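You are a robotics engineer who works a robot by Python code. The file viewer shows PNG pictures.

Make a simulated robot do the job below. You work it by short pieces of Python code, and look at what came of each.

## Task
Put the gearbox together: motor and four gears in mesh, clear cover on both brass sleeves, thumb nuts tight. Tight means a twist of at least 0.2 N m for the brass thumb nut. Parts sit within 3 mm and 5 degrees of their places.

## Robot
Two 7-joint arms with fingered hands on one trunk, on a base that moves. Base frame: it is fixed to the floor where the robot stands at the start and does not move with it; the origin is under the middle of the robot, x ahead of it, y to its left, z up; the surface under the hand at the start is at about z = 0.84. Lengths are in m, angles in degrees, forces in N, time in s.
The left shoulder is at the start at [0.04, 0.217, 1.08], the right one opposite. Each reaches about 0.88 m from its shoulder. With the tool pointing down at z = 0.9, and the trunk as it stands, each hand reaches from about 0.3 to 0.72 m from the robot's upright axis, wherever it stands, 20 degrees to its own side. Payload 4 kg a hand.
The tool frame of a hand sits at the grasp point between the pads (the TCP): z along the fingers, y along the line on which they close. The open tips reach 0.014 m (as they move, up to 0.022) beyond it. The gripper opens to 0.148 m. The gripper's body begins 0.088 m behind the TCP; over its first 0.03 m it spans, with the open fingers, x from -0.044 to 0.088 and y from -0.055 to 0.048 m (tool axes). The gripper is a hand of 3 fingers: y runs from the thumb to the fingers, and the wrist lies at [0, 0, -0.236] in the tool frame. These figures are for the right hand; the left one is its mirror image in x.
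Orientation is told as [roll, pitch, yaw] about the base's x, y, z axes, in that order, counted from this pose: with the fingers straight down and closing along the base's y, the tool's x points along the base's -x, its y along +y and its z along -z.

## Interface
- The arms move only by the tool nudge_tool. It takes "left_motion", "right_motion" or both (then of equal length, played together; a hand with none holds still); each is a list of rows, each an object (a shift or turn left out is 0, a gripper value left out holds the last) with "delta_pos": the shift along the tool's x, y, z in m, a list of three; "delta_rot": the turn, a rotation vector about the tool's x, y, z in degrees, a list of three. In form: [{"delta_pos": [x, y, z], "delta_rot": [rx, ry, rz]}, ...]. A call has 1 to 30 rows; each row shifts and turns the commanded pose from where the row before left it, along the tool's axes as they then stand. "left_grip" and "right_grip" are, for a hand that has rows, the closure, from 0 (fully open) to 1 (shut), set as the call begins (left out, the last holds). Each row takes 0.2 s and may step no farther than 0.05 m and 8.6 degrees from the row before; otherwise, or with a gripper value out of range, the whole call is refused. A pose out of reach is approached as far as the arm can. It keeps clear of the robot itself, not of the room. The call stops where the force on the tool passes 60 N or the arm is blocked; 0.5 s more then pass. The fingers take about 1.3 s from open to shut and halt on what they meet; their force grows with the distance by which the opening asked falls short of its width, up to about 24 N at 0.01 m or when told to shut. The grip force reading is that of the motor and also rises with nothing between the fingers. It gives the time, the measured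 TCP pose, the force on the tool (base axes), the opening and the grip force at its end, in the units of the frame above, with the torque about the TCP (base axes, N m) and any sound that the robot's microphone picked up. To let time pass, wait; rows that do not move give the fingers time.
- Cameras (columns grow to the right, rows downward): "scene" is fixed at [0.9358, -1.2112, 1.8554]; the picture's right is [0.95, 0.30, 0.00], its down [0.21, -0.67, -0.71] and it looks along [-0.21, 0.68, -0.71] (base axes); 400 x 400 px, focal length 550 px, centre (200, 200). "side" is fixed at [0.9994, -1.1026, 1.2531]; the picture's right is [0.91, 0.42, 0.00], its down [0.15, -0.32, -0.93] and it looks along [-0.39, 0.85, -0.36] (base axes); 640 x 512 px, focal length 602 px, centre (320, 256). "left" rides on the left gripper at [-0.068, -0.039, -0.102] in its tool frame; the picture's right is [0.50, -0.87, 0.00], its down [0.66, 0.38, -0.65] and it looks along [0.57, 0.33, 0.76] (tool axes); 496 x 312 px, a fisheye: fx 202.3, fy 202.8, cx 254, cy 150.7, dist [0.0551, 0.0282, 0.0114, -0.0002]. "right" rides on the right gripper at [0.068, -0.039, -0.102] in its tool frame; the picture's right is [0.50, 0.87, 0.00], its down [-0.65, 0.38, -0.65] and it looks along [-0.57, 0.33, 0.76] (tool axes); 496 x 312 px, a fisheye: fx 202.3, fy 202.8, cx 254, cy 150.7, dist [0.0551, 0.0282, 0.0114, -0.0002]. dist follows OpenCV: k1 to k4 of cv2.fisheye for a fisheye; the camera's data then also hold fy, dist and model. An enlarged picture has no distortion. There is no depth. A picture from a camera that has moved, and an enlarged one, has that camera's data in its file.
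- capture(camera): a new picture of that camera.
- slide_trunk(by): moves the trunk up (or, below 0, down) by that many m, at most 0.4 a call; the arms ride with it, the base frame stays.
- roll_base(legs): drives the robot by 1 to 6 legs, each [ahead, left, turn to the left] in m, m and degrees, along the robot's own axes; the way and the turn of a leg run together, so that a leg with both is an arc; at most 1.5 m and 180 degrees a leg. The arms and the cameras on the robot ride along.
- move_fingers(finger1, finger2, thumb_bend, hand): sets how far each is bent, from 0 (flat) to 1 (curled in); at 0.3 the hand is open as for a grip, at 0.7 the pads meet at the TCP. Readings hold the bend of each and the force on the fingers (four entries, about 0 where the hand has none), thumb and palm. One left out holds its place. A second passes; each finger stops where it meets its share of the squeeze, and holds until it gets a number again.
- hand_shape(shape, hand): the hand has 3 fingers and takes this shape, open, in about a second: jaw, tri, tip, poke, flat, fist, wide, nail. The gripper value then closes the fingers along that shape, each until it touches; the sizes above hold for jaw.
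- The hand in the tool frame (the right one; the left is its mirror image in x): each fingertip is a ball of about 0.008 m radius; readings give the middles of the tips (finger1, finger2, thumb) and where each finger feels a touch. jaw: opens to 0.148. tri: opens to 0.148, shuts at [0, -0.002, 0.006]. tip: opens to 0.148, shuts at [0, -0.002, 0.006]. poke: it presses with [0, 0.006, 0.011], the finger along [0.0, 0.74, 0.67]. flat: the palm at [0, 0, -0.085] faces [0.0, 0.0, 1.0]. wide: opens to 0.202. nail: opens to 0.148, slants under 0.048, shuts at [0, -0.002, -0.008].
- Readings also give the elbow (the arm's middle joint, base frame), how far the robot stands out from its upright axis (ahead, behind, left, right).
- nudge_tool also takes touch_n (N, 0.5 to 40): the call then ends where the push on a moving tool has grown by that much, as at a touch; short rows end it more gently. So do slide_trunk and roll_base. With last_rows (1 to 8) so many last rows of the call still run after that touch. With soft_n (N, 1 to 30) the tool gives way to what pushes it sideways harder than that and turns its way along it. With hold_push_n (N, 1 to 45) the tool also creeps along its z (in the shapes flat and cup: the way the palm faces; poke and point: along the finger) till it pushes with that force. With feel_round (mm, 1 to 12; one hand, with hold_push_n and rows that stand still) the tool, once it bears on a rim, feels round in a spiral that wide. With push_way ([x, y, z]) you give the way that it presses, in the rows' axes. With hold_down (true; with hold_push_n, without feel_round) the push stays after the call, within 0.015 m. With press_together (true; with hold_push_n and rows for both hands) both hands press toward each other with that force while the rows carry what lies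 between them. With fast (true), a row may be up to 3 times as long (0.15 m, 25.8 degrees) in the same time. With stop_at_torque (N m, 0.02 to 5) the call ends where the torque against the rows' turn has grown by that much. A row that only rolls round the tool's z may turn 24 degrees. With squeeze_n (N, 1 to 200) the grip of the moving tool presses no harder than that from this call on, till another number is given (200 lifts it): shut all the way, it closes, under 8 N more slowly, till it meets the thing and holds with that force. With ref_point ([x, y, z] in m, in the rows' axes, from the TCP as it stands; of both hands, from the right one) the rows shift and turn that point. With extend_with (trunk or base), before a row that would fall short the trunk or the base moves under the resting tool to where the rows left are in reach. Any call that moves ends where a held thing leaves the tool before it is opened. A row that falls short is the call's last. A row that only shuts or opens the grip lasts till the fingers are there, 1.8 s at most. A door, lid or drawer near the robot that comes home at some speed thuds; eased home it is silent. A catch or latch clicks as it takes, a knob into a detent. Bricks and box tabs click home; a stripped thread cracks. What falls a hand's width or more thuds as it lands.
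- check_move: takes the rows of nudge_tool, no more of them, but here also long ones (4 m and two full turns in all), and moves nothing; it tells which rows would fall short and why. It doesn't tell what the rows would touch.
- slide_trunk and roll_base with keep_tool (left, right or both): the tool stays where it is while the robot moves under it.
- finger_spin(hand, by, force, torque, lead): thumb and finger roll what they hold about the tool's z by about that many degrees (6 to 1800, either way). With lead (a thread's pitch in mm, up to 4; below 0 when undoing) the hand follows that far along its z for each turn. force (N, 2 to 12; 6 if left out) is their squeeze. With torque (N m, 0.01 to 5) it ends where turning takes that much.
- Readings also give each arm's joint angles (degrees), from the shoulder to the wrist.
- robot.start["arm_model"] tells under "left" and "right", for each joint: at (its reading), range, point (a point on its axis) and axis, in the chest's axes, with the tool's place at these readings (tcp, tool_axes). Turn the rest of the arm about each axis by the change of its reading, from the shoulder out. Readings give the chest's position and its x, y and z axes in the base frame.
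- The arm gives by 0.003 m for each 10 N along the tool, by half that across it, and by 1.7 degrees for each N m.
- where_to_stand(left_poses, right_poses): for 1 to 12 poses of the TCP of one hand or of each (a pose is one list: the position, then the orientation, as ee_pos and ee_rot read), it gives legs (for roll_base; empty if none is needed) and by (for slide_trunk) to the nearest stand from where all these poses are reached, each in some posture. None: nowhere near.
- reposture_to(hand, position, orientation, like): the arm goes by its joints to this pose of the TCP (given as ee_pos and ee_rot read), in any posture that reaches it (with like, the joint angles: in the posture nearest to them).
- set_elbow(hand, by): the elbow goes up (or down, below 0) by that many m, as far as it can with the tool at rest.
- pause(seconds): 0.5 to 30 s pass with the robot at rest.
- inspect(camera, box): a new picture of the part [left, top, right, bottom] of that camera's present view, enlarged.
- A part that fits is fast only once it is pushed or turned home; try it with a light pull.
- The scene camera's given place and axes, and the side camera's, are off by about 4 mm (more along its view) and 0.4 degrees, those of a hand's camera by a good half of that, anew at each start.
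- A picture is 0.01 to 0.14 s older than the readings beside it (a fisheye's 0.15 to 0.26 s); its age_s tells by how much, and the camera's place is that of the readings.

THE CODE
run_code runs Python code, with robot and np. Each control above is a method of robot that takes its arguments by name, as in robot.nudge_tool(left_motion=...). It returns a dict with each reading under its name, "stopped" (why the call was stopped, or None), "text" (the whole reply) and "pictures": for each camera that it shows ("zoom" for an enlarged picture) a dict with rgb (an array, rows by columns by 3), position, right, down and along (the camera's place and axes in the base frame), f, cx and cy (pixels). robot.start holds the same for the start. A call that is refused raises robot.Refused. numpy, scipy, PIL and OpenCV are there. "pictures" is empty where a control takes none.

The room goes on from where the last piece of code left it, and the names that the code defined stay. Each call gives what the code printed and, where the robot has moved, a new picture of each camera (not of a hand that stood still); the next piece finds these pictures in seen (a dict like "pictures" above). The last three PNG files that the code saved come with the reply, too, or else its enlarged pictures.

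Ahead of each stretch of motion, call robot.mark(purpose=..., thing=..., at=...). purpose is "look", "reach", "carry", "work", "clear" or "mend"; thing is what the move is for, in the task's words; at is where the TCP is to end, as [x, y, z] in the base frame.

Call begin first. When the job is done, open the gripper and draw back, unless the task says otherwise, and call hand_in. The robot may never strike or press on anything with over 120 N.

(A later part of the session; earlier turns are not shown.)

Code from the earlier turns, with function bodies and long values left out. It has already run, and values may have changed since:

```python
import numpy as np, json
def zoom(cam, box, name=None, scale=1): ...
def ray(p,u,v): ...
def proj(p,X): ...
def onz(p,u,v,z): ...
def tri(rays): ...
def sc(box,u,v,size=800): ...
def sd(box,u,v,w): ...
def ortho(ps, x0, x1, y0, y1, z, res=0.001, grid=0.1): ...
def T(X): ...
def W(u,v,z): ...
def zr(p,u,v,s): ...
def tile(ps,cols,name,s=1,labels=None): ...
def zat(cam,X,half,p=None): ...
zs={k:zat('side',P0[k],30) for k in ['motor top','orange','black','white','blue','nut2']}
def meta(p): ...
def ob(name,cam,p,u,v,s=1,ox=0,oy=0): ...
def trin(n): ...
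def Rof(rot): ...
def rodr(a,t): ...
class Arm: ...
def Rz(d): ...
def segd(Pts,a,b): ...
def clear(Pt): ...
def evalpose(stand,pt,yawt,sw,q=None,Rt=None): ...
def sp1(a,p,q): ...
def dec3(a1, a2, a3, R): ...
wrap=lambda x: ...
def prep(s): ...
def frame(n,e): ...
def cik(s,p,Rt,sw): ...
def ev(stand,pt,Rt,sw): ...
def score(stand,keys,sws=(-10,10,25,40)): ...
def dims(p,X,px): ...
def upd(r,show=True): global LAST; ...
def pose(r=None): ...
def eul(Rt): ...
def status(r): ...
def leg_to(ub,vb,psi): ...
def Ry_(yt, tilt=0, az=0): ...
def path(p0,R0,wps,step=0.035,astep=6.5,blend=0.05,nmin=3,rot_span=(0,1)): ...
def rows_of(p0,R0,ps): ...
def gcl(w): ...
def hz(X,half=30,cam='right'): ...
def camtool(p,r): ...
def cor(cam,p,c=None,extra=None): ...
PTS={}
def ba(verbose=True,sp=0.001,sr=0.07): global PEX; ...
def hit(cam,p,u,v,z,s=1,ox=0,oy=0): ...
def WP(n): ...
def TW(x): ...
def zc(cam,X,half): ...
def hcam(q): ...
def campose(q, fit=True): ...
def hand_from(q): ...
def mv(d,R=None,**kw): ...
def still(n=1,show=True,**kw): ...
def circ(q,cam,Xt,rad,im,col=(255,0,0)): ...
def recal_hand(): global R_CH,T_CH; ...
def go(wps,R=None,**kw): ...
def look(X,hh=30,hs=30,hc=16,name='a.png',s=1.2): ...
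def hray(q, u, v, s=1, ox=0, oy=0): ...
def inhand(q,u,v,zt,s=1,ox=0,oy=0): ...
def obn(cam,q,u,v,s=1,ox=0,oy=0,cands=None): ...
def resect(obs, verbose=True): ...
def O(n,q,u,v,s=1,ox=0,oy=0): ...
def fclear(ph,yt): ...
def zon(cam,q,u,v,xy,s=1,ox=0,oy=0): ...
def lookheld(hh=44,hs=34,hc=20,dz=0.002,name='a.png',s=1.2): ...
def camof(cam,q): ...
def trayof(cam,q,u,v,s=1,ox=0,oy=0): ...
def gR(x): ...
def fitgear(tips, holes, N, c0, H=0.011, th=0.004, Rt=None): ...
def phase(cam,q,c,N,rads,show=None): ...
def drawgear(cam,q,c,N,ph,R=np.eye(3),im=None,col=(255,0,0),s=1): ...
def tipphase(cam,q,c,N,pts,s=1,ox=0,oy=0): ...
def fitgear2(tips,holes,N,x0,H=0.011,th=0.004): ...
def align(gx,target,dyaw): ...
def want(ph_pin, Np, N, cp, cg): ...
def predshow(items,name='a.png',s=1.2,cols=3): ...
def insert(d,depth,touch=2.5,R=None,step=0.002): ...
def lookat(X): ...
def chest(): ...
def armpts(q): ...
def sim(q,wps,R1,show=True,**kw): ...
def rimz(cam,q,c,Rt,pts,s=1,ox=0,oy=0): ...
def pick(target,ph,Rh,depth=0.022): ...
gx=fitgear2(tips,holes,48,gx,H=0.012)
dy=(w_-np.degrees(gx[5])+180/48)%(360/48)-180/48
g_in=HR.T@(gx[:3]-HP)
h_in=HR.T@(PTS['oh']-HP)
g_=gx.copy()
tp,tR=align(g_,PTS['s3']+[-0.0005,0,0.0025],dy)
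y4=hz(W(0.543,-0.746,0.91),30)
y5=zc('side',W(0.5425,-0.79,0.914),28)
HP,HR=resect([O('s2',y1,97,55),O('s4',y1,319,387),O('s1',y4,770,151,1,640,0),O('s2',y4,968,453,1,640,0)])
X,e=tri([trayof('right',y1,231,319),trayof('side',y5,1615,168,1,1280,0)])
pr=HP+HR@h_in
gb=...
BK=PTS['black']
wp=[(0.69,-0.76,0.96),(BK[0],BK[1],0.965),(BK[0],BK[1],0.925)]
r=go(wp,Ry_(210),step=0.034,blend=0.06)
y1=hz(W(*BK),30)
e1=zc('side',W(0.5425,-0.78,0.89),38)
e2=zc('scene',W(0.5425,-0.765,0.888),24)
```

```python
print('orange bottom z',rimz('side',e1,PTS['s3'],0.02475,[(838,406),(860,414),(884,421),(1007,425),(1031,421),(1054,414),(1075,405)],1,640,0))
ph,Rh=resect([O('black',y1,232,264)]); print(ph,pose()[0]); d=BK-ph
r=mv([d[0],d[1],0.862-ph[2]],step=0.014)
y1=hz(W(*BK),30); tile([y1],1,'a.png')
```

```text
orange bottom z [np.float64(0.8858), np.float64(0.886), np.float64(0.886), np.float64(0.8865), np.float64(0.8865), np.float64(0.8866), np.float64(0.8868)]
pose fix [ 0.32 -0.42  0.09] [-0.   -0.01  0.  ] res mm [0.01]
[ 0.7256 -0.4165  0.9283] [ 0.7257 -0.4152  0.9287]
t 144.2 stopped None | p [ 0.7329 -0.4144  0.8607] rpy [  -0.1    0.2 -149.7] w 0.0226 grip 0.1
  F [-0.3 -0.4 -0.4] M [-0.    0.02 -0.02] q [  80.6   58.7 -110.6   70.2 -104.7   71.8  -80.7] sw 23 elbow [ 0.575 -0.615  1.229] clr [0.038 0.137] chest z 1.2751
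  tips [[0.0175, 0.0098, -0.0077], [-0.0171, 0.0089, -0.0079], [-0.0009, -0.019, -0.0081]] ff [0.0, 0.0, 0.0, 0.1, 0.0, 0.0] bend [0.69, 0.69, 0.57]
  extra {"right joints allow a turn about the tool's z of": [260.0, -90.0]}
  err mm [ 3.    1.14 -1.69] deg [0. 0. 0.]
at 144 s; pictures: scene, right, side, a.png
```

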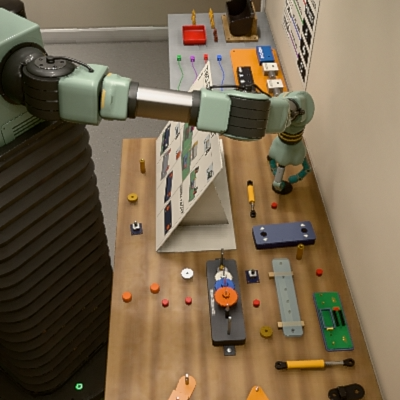

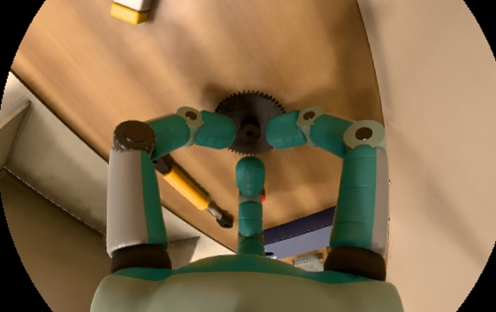

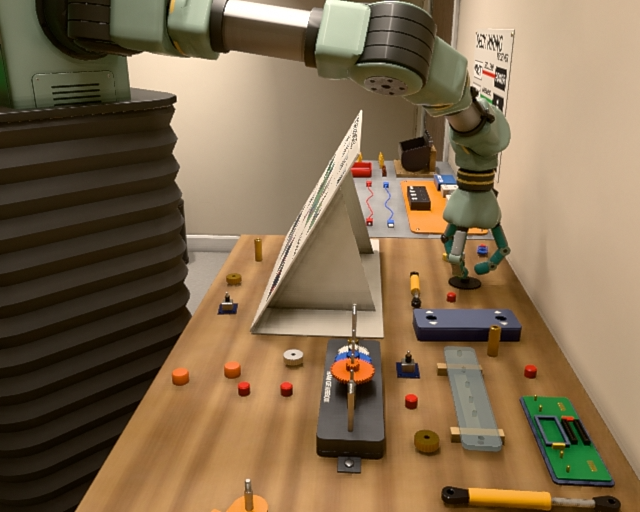

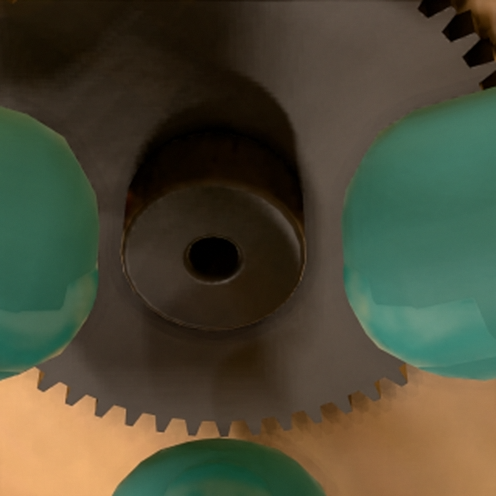

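```python
ph,Rh=resect([O('black',y1,213,259)]); print(ph,pose()[0])
r=pick(BK,ph,Rh)
if r['stopped'] and pose()[0][2]<0.848:
    r=still(2,hold_push_n=4,show=False)
    r=still(6,hold_push_n=3.5,right_grip=1.0,squeeze_n=5)
y1,y2,y3=look(BK,hh=36,hs=36,hc=20,s=1)
```

```text
pose fix [ 1.19 -0.96  0.13] [-0.01 -0.01  0.01] res mm [0.02]
[ 0.7315 -0.4156  0.8613] [ 0.7329 -0.4144  0.8607]
to part [ -1.6  -1.2 -19.1]
t 146.8 stopped stopped in row 10 (right hand): the force on the tool changed by as much as was asked; the commanded pose now lies on the row's line, as far along as the tool got | p [ 0.7308 -0.4165  0.8435] rpy [  -0.1    0.2 -149.7] w 0.0227 grip 0.1
  F [ 0.5 -0.1  1.2] M [ 0.   -0.05 -0.04] q [  80.8   57.7 -114.    69.  -101.6   68.2  -80.1] sw 26 elbow [ 0.579 -0.611  1.223] clr [0.033 0.135] chest z 1.2717
  tips [[0.0159, 0.0103, -0.0082], [-0.0171, 0.0089, -0.0079], [-0.0009, -0.019, -0.0081]] ff [0.9, 0.1, 0.0, 0.0, 0.1, 0.0] bend [0.7, 0.69, 0.57]
  extra {'right_touch': [[0.0163, 0.0102, -0.0008], None, None], "right joints allow a turn about the tool's z of": [250.0, -90.0], 'stopped in row 10 (right hand)': "the force on the tool changed by as much as was asked; the commanded pose now lies on the row's line, as far along as the tool got"}
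  err mm [-0.54 -0.86  4.8 ] deg [0. 0. 0.]
t 149.2 stopped None | p [ 0.7305 -0.4164  0.843 ] rpy [  -0.1    0.2 -149.8] w 0.0144 grip 4.7
  F [-0.4  0.   2.2] M [-0.03  0.02 -0.01] q [  80.6   57.8 -114.    69.  -101.6   68.1  -80.1] sw 26 elbow [ 0.578 -0.611  1.224] clr [0.031 0.136] chest z 1.2707
  tips [[0.0115, 0.0067, -0.0095], [-0.0121, 0.0071, -0.0092], [-0.0001, -0.0141, -0.0089]] ff [3.0, 6.2, 0.0, 0.0, 4.2, 0.0] bend [0.72, 0.72, 0.6]
  extra {'left_mean force': [-0.02, 0.03, 0.11], 'right_mean force': [-0.32, 0.14, 3.33], 'right_touch': [[0.0072, 0.0042, -0.009], [-0.0084, 0.005, -0.0056], [0.0, -0.0084, -0.0075]], "right joints allow a turn about the tool's z of": [250.0, -90.0]}
at 149 s; pictures: scene, right, side, a.png
```

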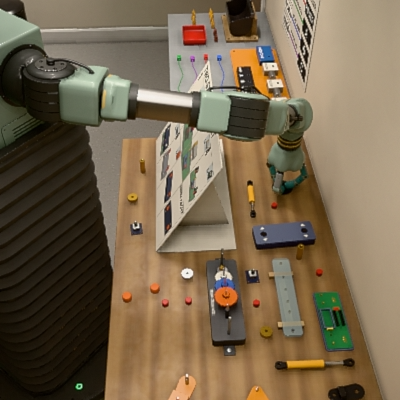

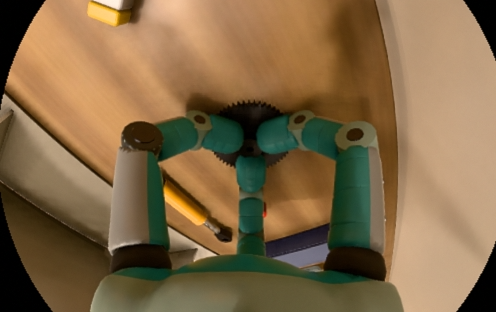

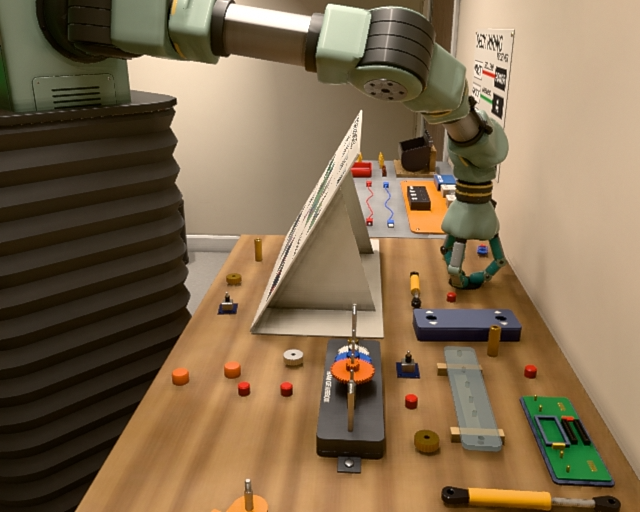

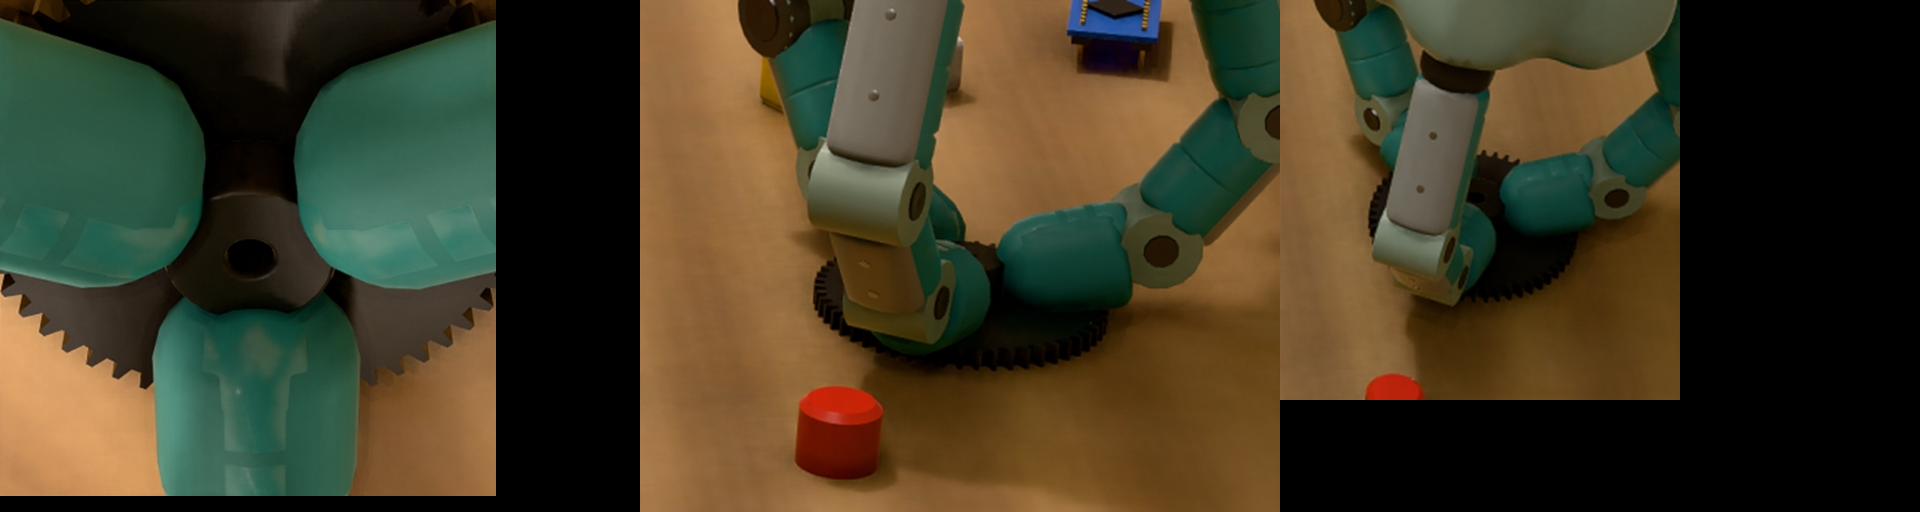

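```python
robot.mark(purpose='carry',thing='black gear',at=W(0.5419,-0.8249,0.896).tolist())
r=mv([0,0,0.014],step=0.005)
assert sum(r['right_finger forces'])>5
p0=pose()[0]
wp=[(p0[0]-0.005,p0[1],0.95),(0.69,-0.77,0.955),(0.543,-0.825,0.945),(0.543,-0.825,0.921)]
sim(np.array(r['right_joint angles']),wp,Ry_(210))
r=go(wp,Ry_(210),step=0.03,blend=0.05,still=1)
def gam(p,g=0.55):
    q=dict(p); q['rgb']=(255*(p['rgb']/255.)**g).astype(np.uint8); return q
y1=hz(W(*(pose()[0]+[0,0,-0.002])),50); y4=hz(W(0.543,-0.78,0.90),40); y5=zc('side',W(0.5425,-0.825,0.916),38); y3=zc('scene',W(0.5425,-0.825,0.918),22)
tile([gam(y1),y4],2,'a.png',1.8); tile([gam(y5),gam(y3)],2,'b.png',1.5)
```

```text
t 150.6 stopped None | p [ 0.7324 -0.4157  0.8539] rpy [  -0.1    0.2 -149.7] w 0.014 grip 5.2
  F [ 0.9  0.6 -0.5] M [-0.01  0.03  0.01] q [  82.4   58.6 -114.2   70.4 -102.4   69.8  -80.1] sw 25 elbow [ 0.577 -0.61   1.229] clr [0.038 0.135] chest z 1.2709
  tips [[0.0115, 0.0067, -0.0095], [-0.0121, 0.0071, -0.0092], [-0.0001, -0.0141, -0.0089]] ff [3.0, 3.6, 0.0, 0.0, 3.4, 0.0] bend [0.72, 0.72, 0.6]
  extra {'right_touch': [[0.0073, 0.0036, -0.0079], [-0.0076, 0.0038, -0.0084], [-0.0001, -0.0071, -0.0078]], "right joints allow a turn about the tool's z of": [260.0, -90.0]}
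  err mm [ 1.96  0.65 -3.1 ] deg [-0.   0.   0.1]
end q [  99.  131. -113.  109. -128.   91. -118.] sw 7 err 0.0000 clear end 0.155 worst 0.040
t 155.5 stopped None | p [ 0.5384 -0.8282  0.9235] rpy [   0.3   -0.1 -150.3] w 0.0138 grip 5.5
  F [-0.4  1.2  0.1] M [-0.02  0.04  0.02] q [  98.2  132.6 -111.6  110.5 -128.7   92.5 -118.6] sw 7 elbow [ 0.284 -0.931  1.226] clr [0.161 0.401] chest z 1.2688
  tips [[0.0115, 0.0067, -0.0095], [-0.0132, 0.0058, -0.0084], [-0.0001, -0.0141, -0.0089]] ff [2.9, 3.3, 0.0, 0.0, 3.6, 0.0] bend [0.72, 0.72, 0.6]
  extra {'right_touch': [[0.0076, 0.0043, -0.0073], [-0.0082, 0.0032, -0.008], [0.0006, -0.0083, -0.0078]], "right joints allow a turn about the tool's z of": [320.0, -60.0]}
  err mm [-4.58 -3.18  2.5 ] deg [-0.31 -0.06 -0.3 ]
at 156 s; pictures: scene, right, side, a.png, b.png
```

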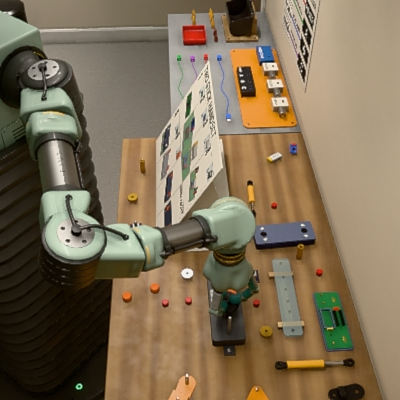

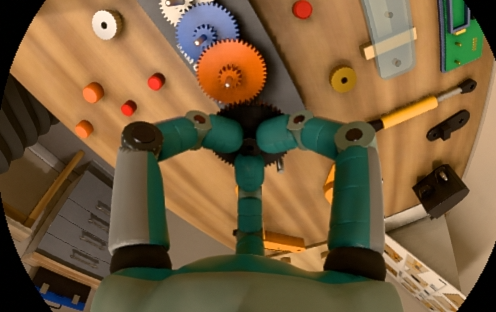

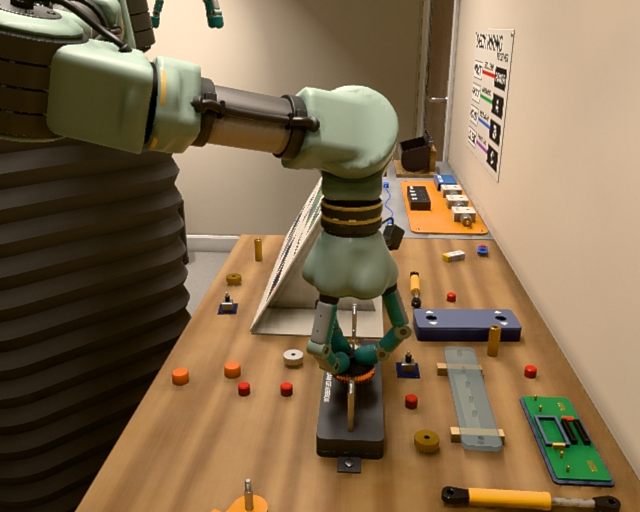

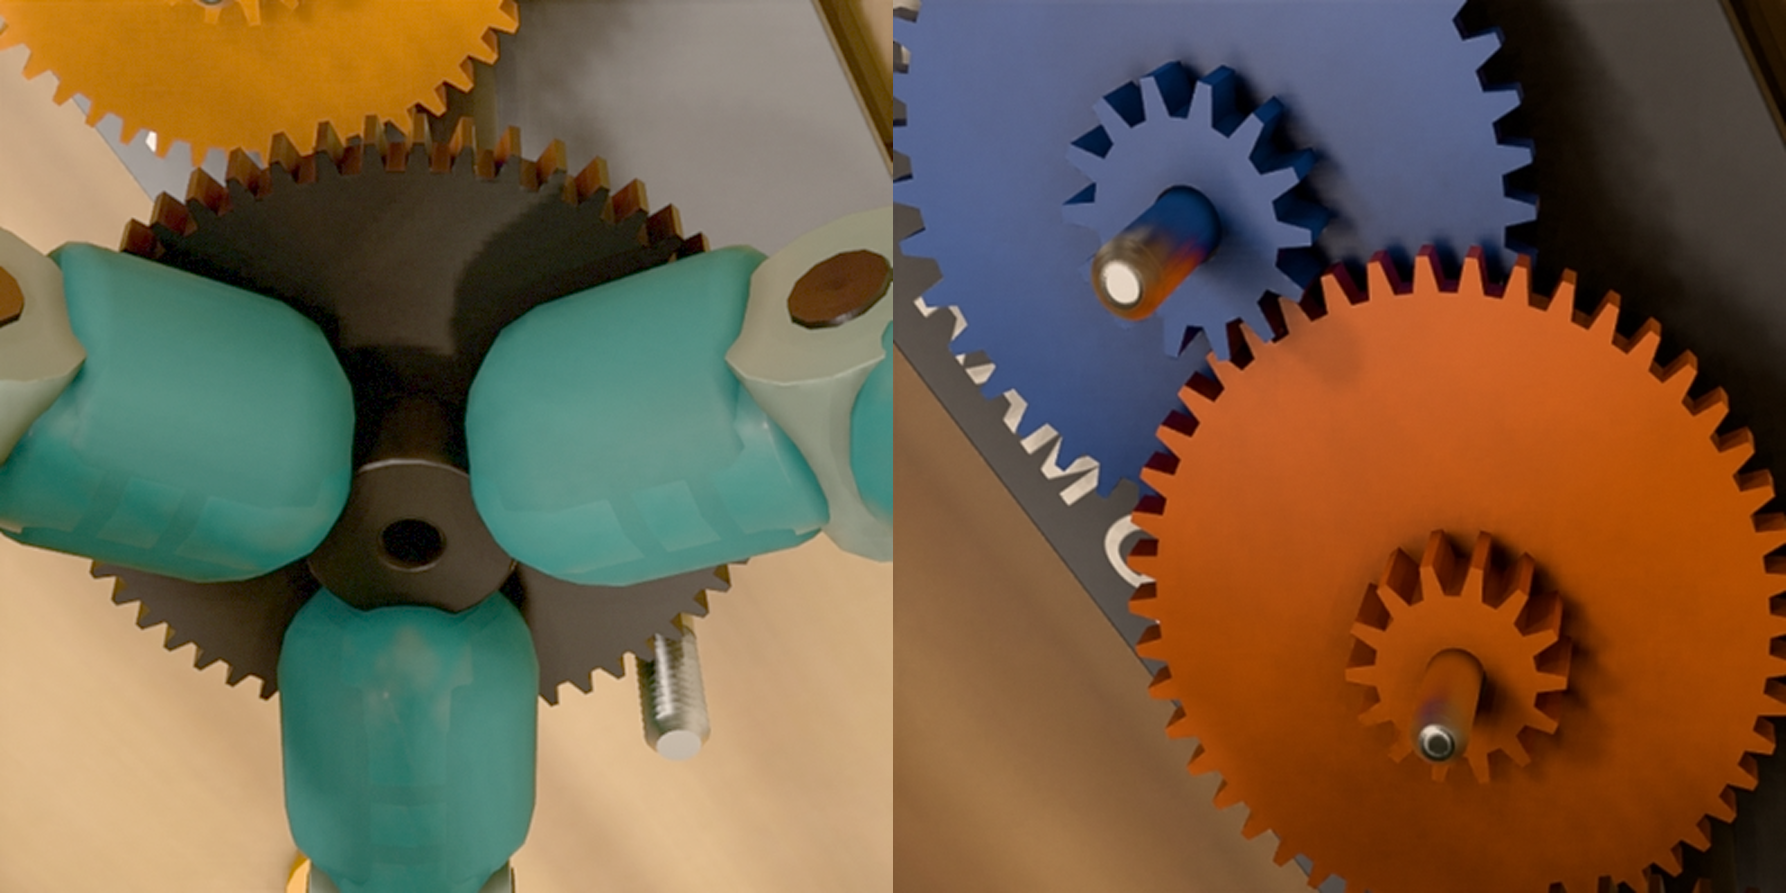

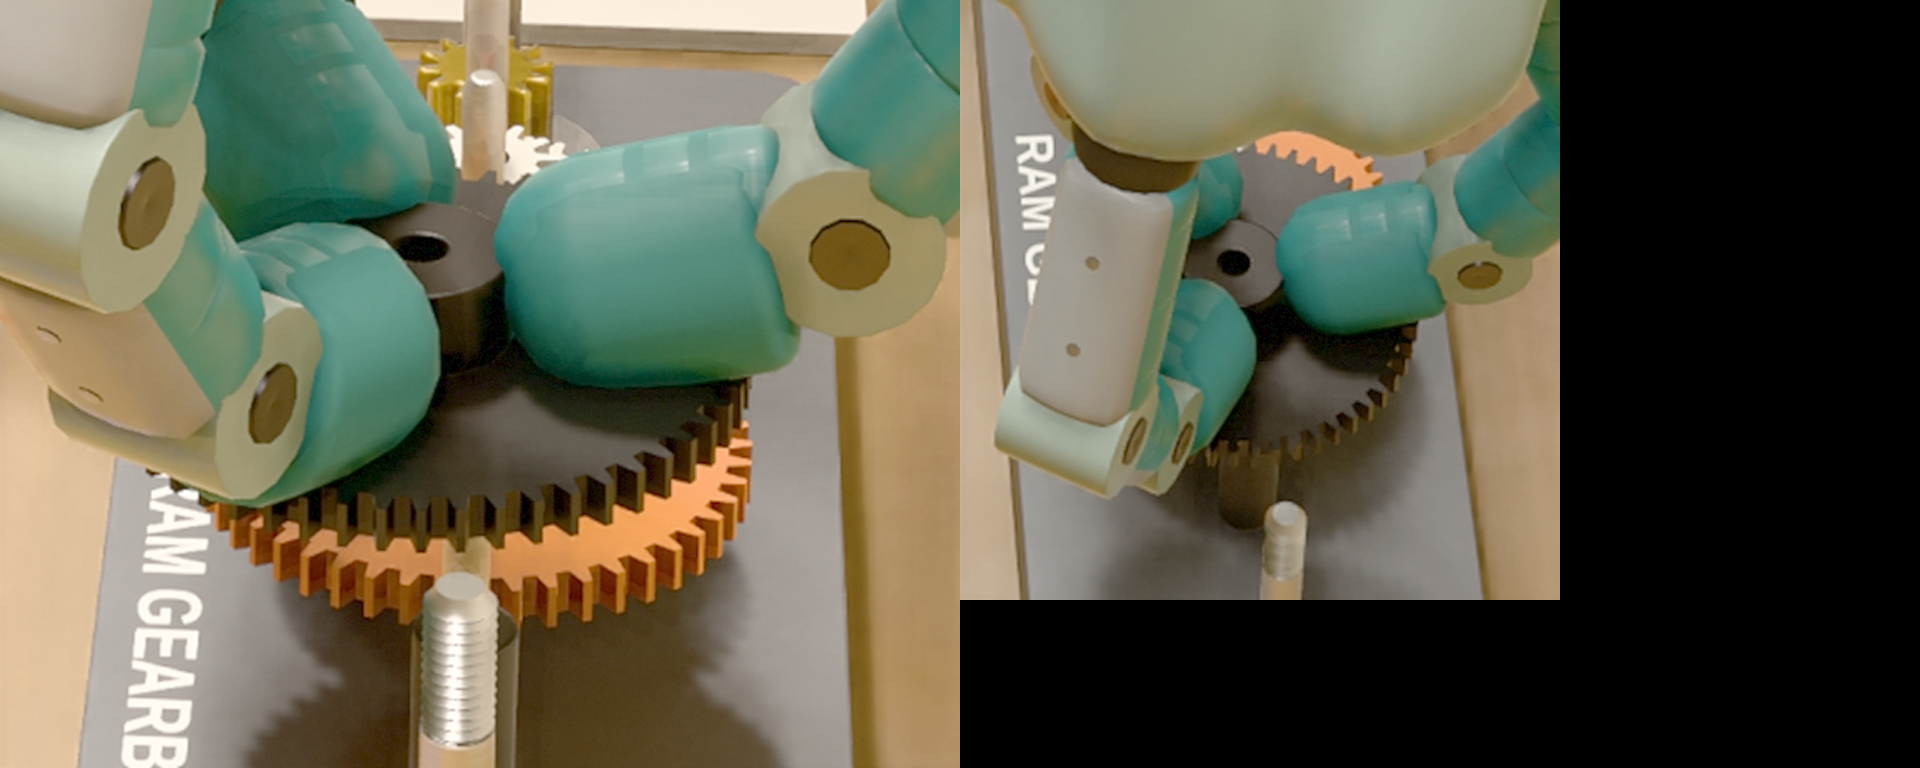

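```python
ob('s2','right',y4,1121,282,1.8,893,0); ob('s3','right',y4,1436,742,1.8,893,0); ob('studN','right',y1,678,743,1.8)
ob('kh','right',y1,415,545,1.8); ob('kh','side',y5,423,247,1.5); ob('kh','scene',y3,1235,263,1.5,960,0)
ba(False); recal_hand()
for n in ('s2','s3','s4','studN','kh'): print(n,PTS[n])
HP,HR=hand_from(y1); print(HP,pose()[0])
tips=[(trayof('right',y1,u,v,1.8),0) for u,v in [(128,222),(162,193),(198,169),(237,149),(279,134),(324,122),(371,116),(418,115),(466,118),(514,127),(559,140),(601,157),(639,179),(674,204)]]
tips+=[(trayof('right',y1,u,v,1.8),1) for u,v in [(93,574),(114,602),(139,627),(166,649),(197,668),(230,685),(267,698),(552,704),(587,693),(620,679),(678,637),(705,614),(728,589)]]
tips+=[(trayof('side',y5,u,v,1.5),0) for u,v in [(305,538),(342,543),(379,547),(415,550),(452,550),(490,548),(528,545),(566,537),(605,526),(638,512),(668,496),(694,480)]]
holes=[trayof('right',y1,415,545,1.8),trayof('side',y5,423,247,1.5),trayof('scene',y3,1235,263,1.5,960,0)]
gx=fitgear(tips,holes,54,pose()[0]+[0,0,-0.003],H=0.012,Rt=0.02775); gx=fitgear2(tips,holes,54,gx,H=0.012)
ot=[(1380,587),(1427,566),(1476,569),(1522,595),(1554,638),(1565,684),(1554,730),(1525,764),(1483,780),(1439,778),(1395,760),(1360,722),(1346,674),(1352,626)]
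oph=tipphase('right',y4,np.r_[PTS['s3'][:2],0.8985],14,ot,1.8,893,0); print(oph)
w_=want(oph,14,54,PTS['s3'],PTS['s4']); dy=(w_-np.degrees(gx[5])+180/54)%(360/54)-180/54; print('turn',dy,'to shaft',(PTS['s4']-gx[:3])*1000)
cvA=hz(W(0.69,-0.84,0.855),34); ntA=hz(W(0.6235,-0.857,0.85),18); tile([cvA,ntA],2,'a.png',1.5)
```

```text
hand centre [-0.0005  0.0001]
s2 [ 0.5423 -0.7603  0.9099]
s3 [ 0.5422 -0.7914  0.9098]
s4 [ 0.542  -0.8252  0.9099]
studN [ 0.5419 -0.865   0.9217]
kh [ 0.5378 -0.8271  0.9306]
[ 0.5381 -0.8267  0.9233] [ 0.5384 -0.8282  0.9235]
gear bottom [ 0.5376 -0.8269  0.9185] axis [ 0.4 -0.2] phase -1.88 res [0.3  0.13 0.1  0.11 0.13 0.16 0.15 0.21 0.18 0.08 0.06 0.11 0.11 0.15
 0.18 0.11 0.08 0.12 0.09 0.08 0.36 0.14 0.14 0.26 0.06 0.1  0.18 0.37
 0.26 0.14 0.24 0.47 0.57 0.6  0.45 0.05 0.17 0.41 0.54 0.47 0.38 0.51]
gear bottom [ 0.5376 -0.8269  0.9186] axis [ 0.4 -0.2] phase -1.88 Rt,H,th [0.0278 0.0119 0.0038] res [0.24 0.11 0.09 0.08 0.11 0.14 0.15 0.21 0.2  0.1  0.09 0.12 0.14 0.15
 0.17 0.09 0.05 0.09 0.09 0.11 0.38 0.16 0.15 0.27 0.1  0.08 0.17 0.41
 0.29 0.14 0.22 0.46 0.57 0.61 0.47 0.07 0.15 0.38 0.49 0.46 0.38 0.48
 0.13]
phases [-7.4 -9.  -8.1 -8.5 -9.4 -7.8 -7.4 -6.3 -5.5 -4.1 -3.9 -5.3 -6.3 -6.9]
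-6.874770247198307
turn -0.09043119019844381 to shaft [ 4.4138  1.7418 -8.7038]
at 156 s; pictures: a.png
```

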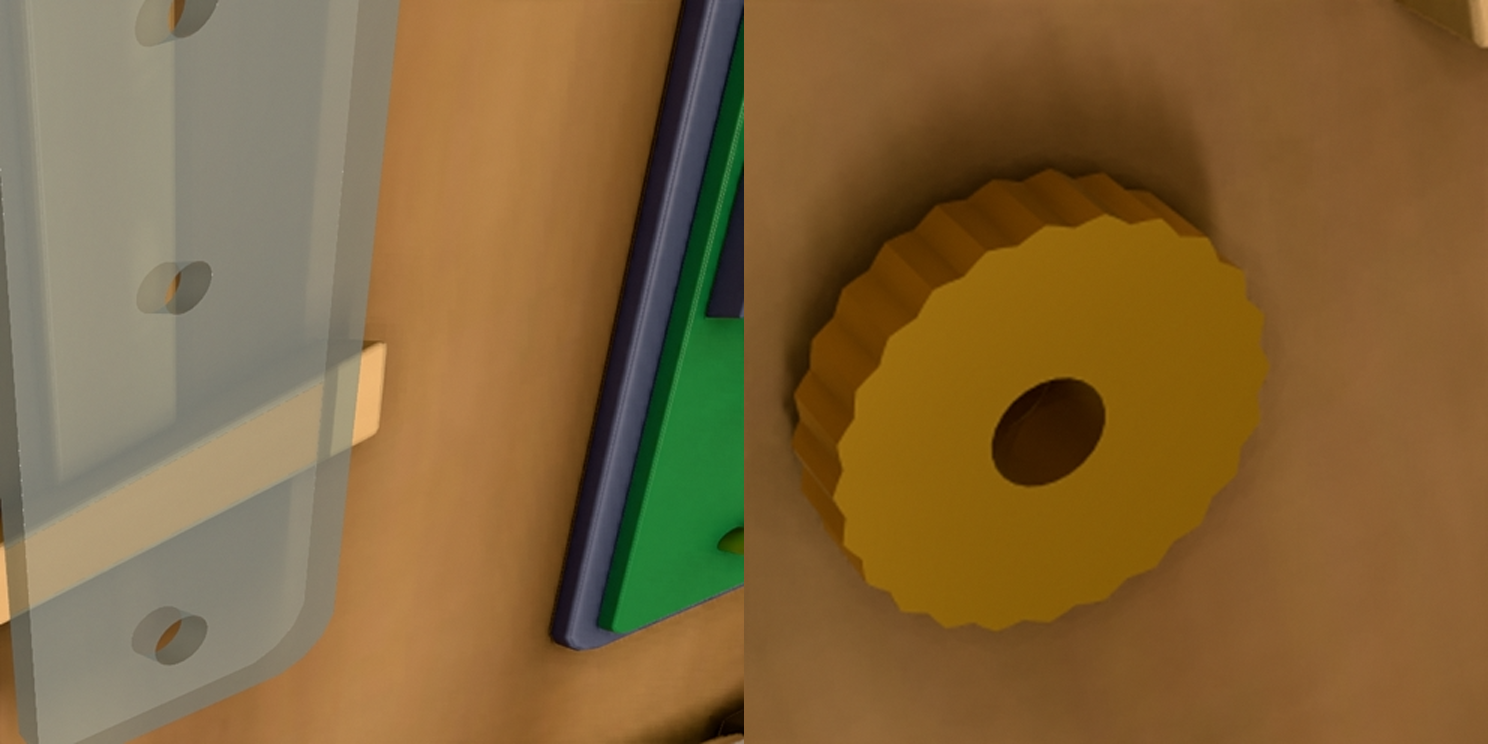

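```python
ob('nut2','right',ntA,1049,432,1.5,744,0); ob('nut2','side',zs['nut2'],330,269)
g_in=HR.T@(gx[:3]-HP); h_in=HR.T@(PTS['kh']-HP)
tp,tR=align(gx,PTS['s4']+[-0.0008,0,0.0025],dy)
r=go([tp],tR,step=0.002,still=1)
y1=hz(W(*(pose()[0]+[0,0,-0.002])),52); y4=hz(W(0.543,-0.776,0.91),34); y5=zc('side',W(0.5425,-0.825,0.916),30)
tile([gam(y1),y4,gam(y5)],3,'a.png',1)
```

```text
t 157.1 stopped None | p [ 0.5421 -0.8244  0.9178] rpy [   0.5    0.3 -150.2] w 0.0141 grip 4.6
  F [-0.6 -0.2 -0.1] M [ 0.01 -0.   -0.01] q [  99.   131.9 -112.9  110.1 -129.1   91.4 -117.6] sw 7 elbow [ 0.287 -0.933  1.222] clr [0.156 0.397] chest z 1.2688
  tips [[0.0128, 0.0057, -0.0095], [-0.0124, 0.0066, -0.0091], [-0.0001, -0.0141, -0.0089]] ff [3.0, 3.5, 0.0, 0.0, 3.7, 0.0] bend [0.72, 0.72, 0.6]
  extra {'right_touch': [[0.0071, 0.0035, -0.009], [-0.0083, 0.0027, -0.0084], [0.0, -0.0074, -0.008]], "right joints allow a turn about the tool's z of": [320.0, -60.0]}
  err mm [0.08 1.99 0.5 ] deg [ 0.22 -0.04  0.19]
at 157 s; pictures: scene, right, side, a.png
```

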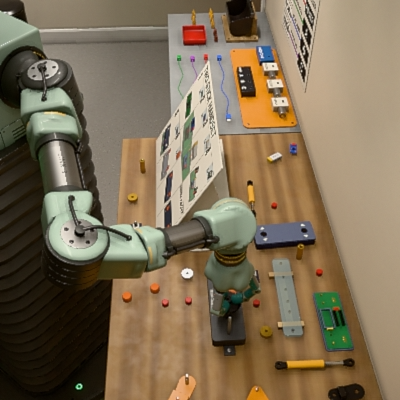

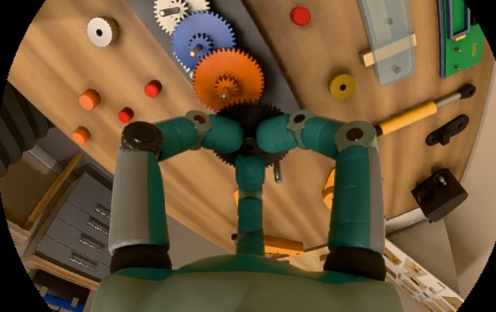

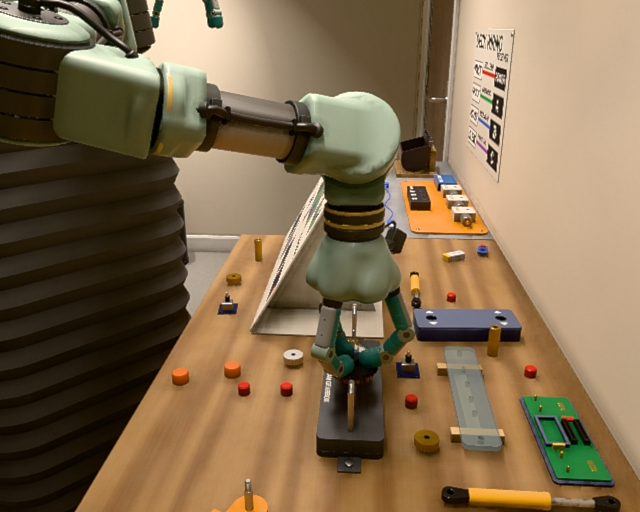

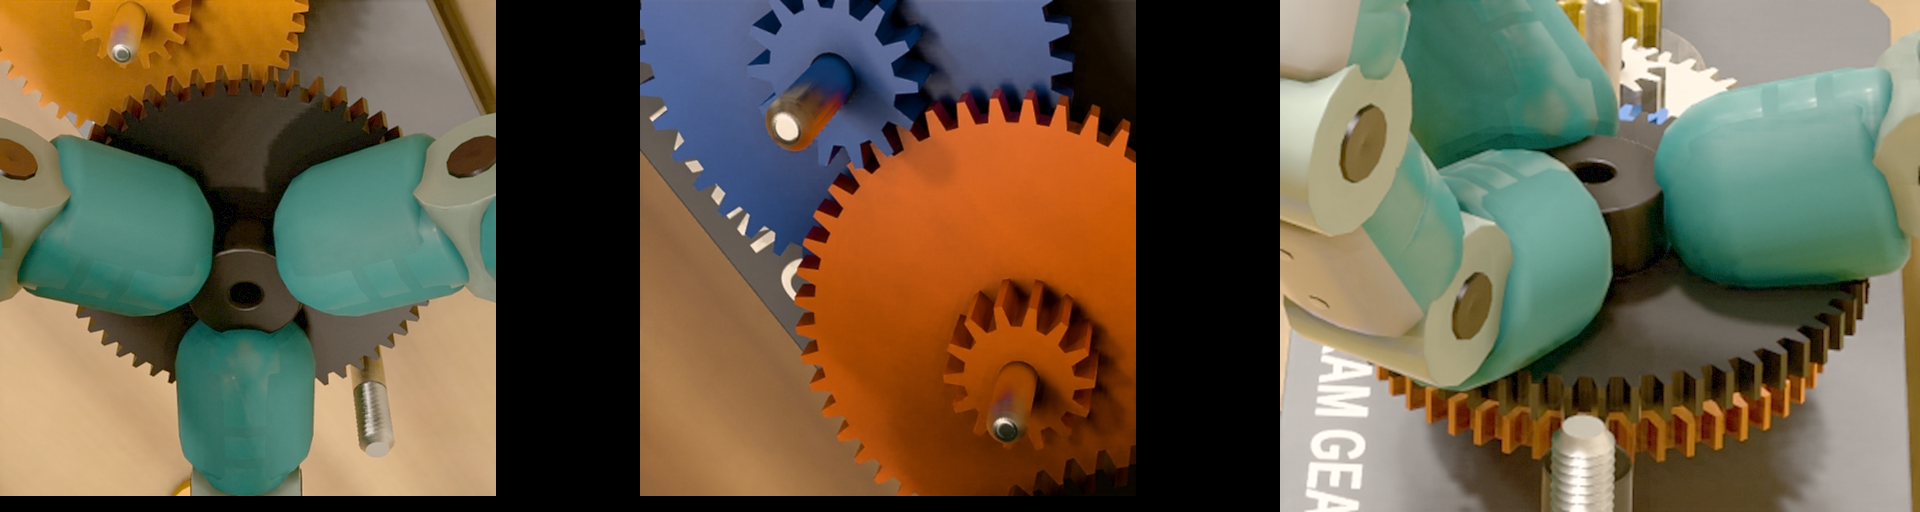

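```python
HP,HR=resect([O('s3',y1,121,54),O('studN',y1,377,449),O('s2',y4,786,127,1,640,0),O('s3',y4,1006,429,1,640,0)])
gb=HP+HR@g_in; print('gear bottom',gb,'to shaft',(PTS['s4']-gb)*1000)
X,e=tri([trayof('right',y1,245,295),trayof('side',y5,1594,172,1,1280,0)]); pr=HP+HR@h_in; print('bore top seen',X,e,'predicted',pr)
if np.linalg.norm((X-pr)[:2])<0.0007:
    gb=gb+(X-pr)*0.5
    r=insert((PTS['s4']-gb),gb[2]-0.8926+0.0005)
    _=lookat(np.r_[PTS['s4'][:2],pose()[0][2]])
```

```text
pose fix [-1.53  1.06  0.09] [0.02 0.03 0.04] res mm [0.07 0.08 0.08 0.09]
gear bottom [ 0.5414 -0.8236  0.9125] to shaft [ 0.5609 -1.5154 -2.6358]
bore top seen [ 0.5419 -0.8233  0.9249] [np.float64(0.00019415419344419703), np.float64(0.00019415419344421205)] predicted [ 0.5415 -0.8239  0.9245]
t 160.2 stopped None | p [ 0.5441 -0.8258  0.8958] rpy [   0.5    0.3 -150.2] w 0.0144 grip 3.5
  F [-1.8  0.4  0.2] M [-0.01  0.01 -0.01] q [ 102.1  131.8 -117.3  108.1 -130.5   89.3 -117.5] sw 7 elbow [ 0.29  -0.926  1.213] clr [0.152 0.395] chest z 1.2712
  tips [[0.0128, 0.0057, -0.0095], [-0.013, 0.0065, -0.0088], [-0.0001, -0.0141, -0.0089]] ff [1.9, 2.9, 0.1, 0.0, 3.3, 0.1] bend [0.72, 0.72, 0.6]
  extra {'right_touch': [[0.0058, 0.0042, -0.0083], [-0.0071, 0.0046, -0.0079], [0.0004, -0.0092, -0.0084]], "right joints allow a turn about the tool's z of": [320.0, -70.0]}
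  went [  2.   -1.4 -22. ]
at 160 s; pictures: scene, right, side, a.png
```

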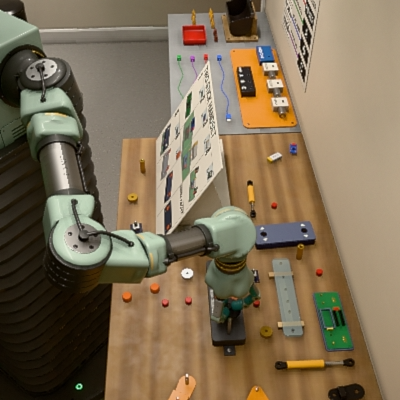

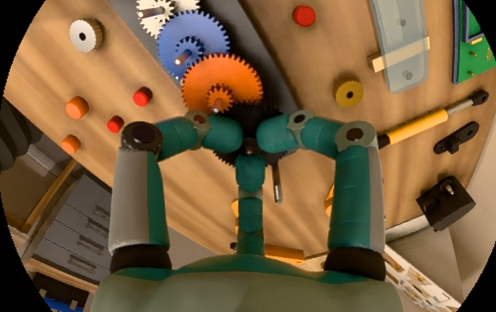

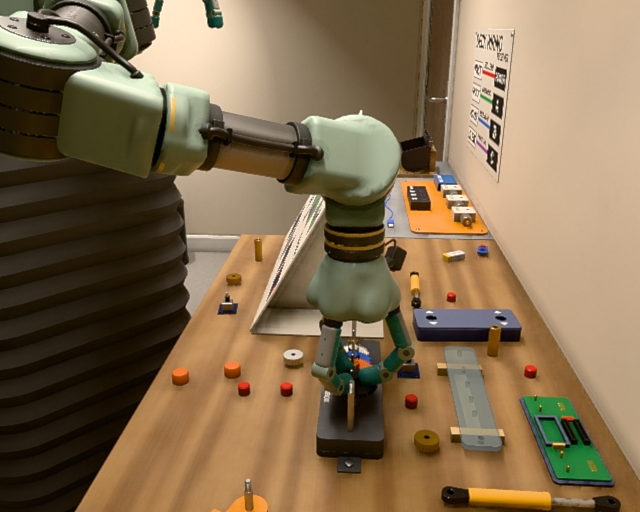

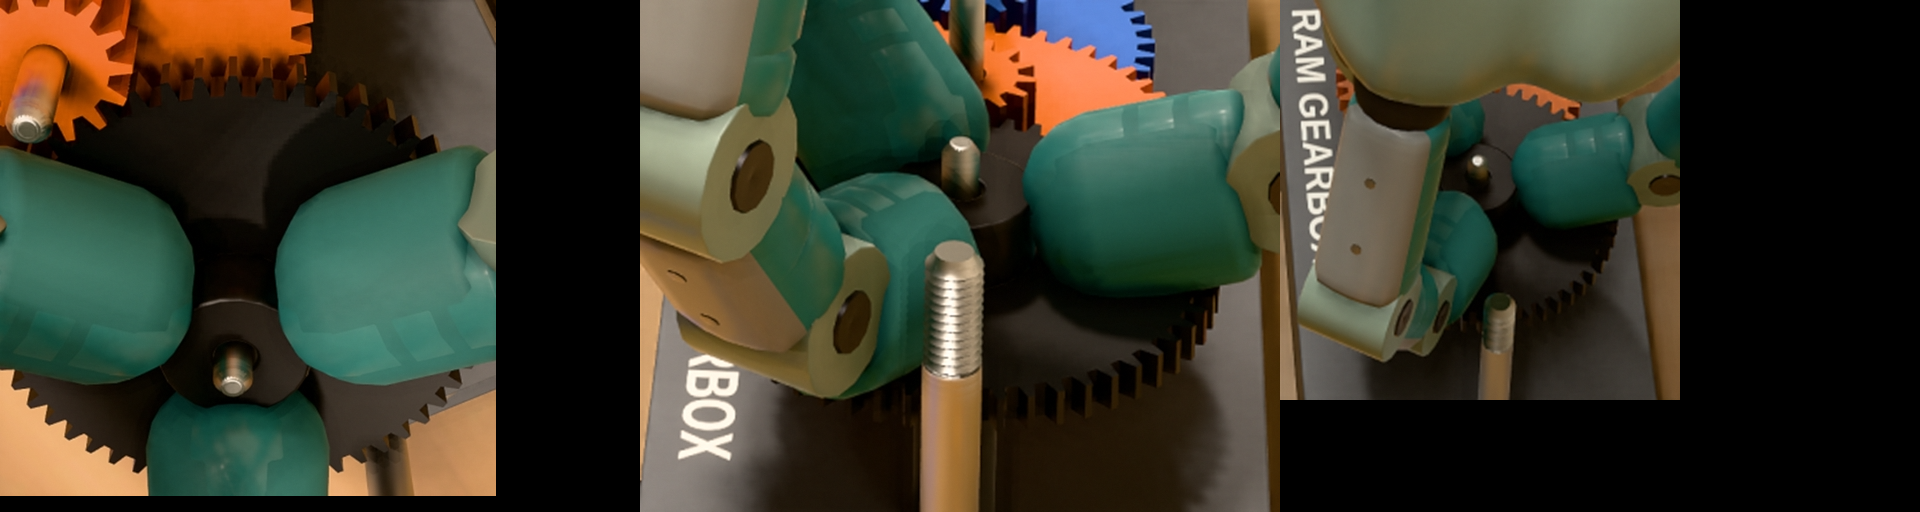

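```python
robot.mark(purpose='clear',thing='black gear',at=W(0.542,-0.825,0.945).tolist())
r=still(1,right_grip=gcl(0.023),show=False)
r=mv([0,0,0.045],step=0.014)
f1=zc('side',W(0.732,-0.657,0.865),26); f2=zc('scene',W(0.732,-0.657,0.87),14); f3=zc('side',W(0.5425,-0.81,0.895),44)
tile([f1,f2,f3],3,'a.png',1)
f4=zc('scene',W(0.69,-0.715,0.855),24); f5=zc('scene',W(0.69,-0.815,0.855),24); f6=hz(W(0.69,-0.72,0.855),34); f7=hz(W(0.69,-0.82,0.855),34)
tile([f4,f5,f6,f7],2,'b.png',1.5)
```

```text
t 162.9 stopped None | p [ 0.5439 -0.8259  0.9417] rpy [   0.5    0.3 -150.2] w 0.0224 grip 0.1
  F [-0.6 -0.7  1. ] M [-0.01 -0.02 -0.01] q [  96.9  132.1 -108.6  110.9 -128.1   94.3 -119.1] sw 6 elbow [ 0.287 -0.933  1.238] clr [0.164 0.397] chest z 1.2708
  tips [[0.0157, 0.0096, -0.0079], [-0.0172, 0.0086, -0.0078], [0.0001, -0.0193, -0.0081]] ff [0.0, 0.0, 0.1, 0.0, 0.1, 0.0] bend [0.7, 0.69, 0.57]
  extra {"right joints allow a turn about the tool's z of": [320.0, -60.0]}
  err mm [-0.77 -0.35  1.2 ] deg [0. 0. 0.]
at 163 s; pictures: scene, right, side, a.png, b.png
```

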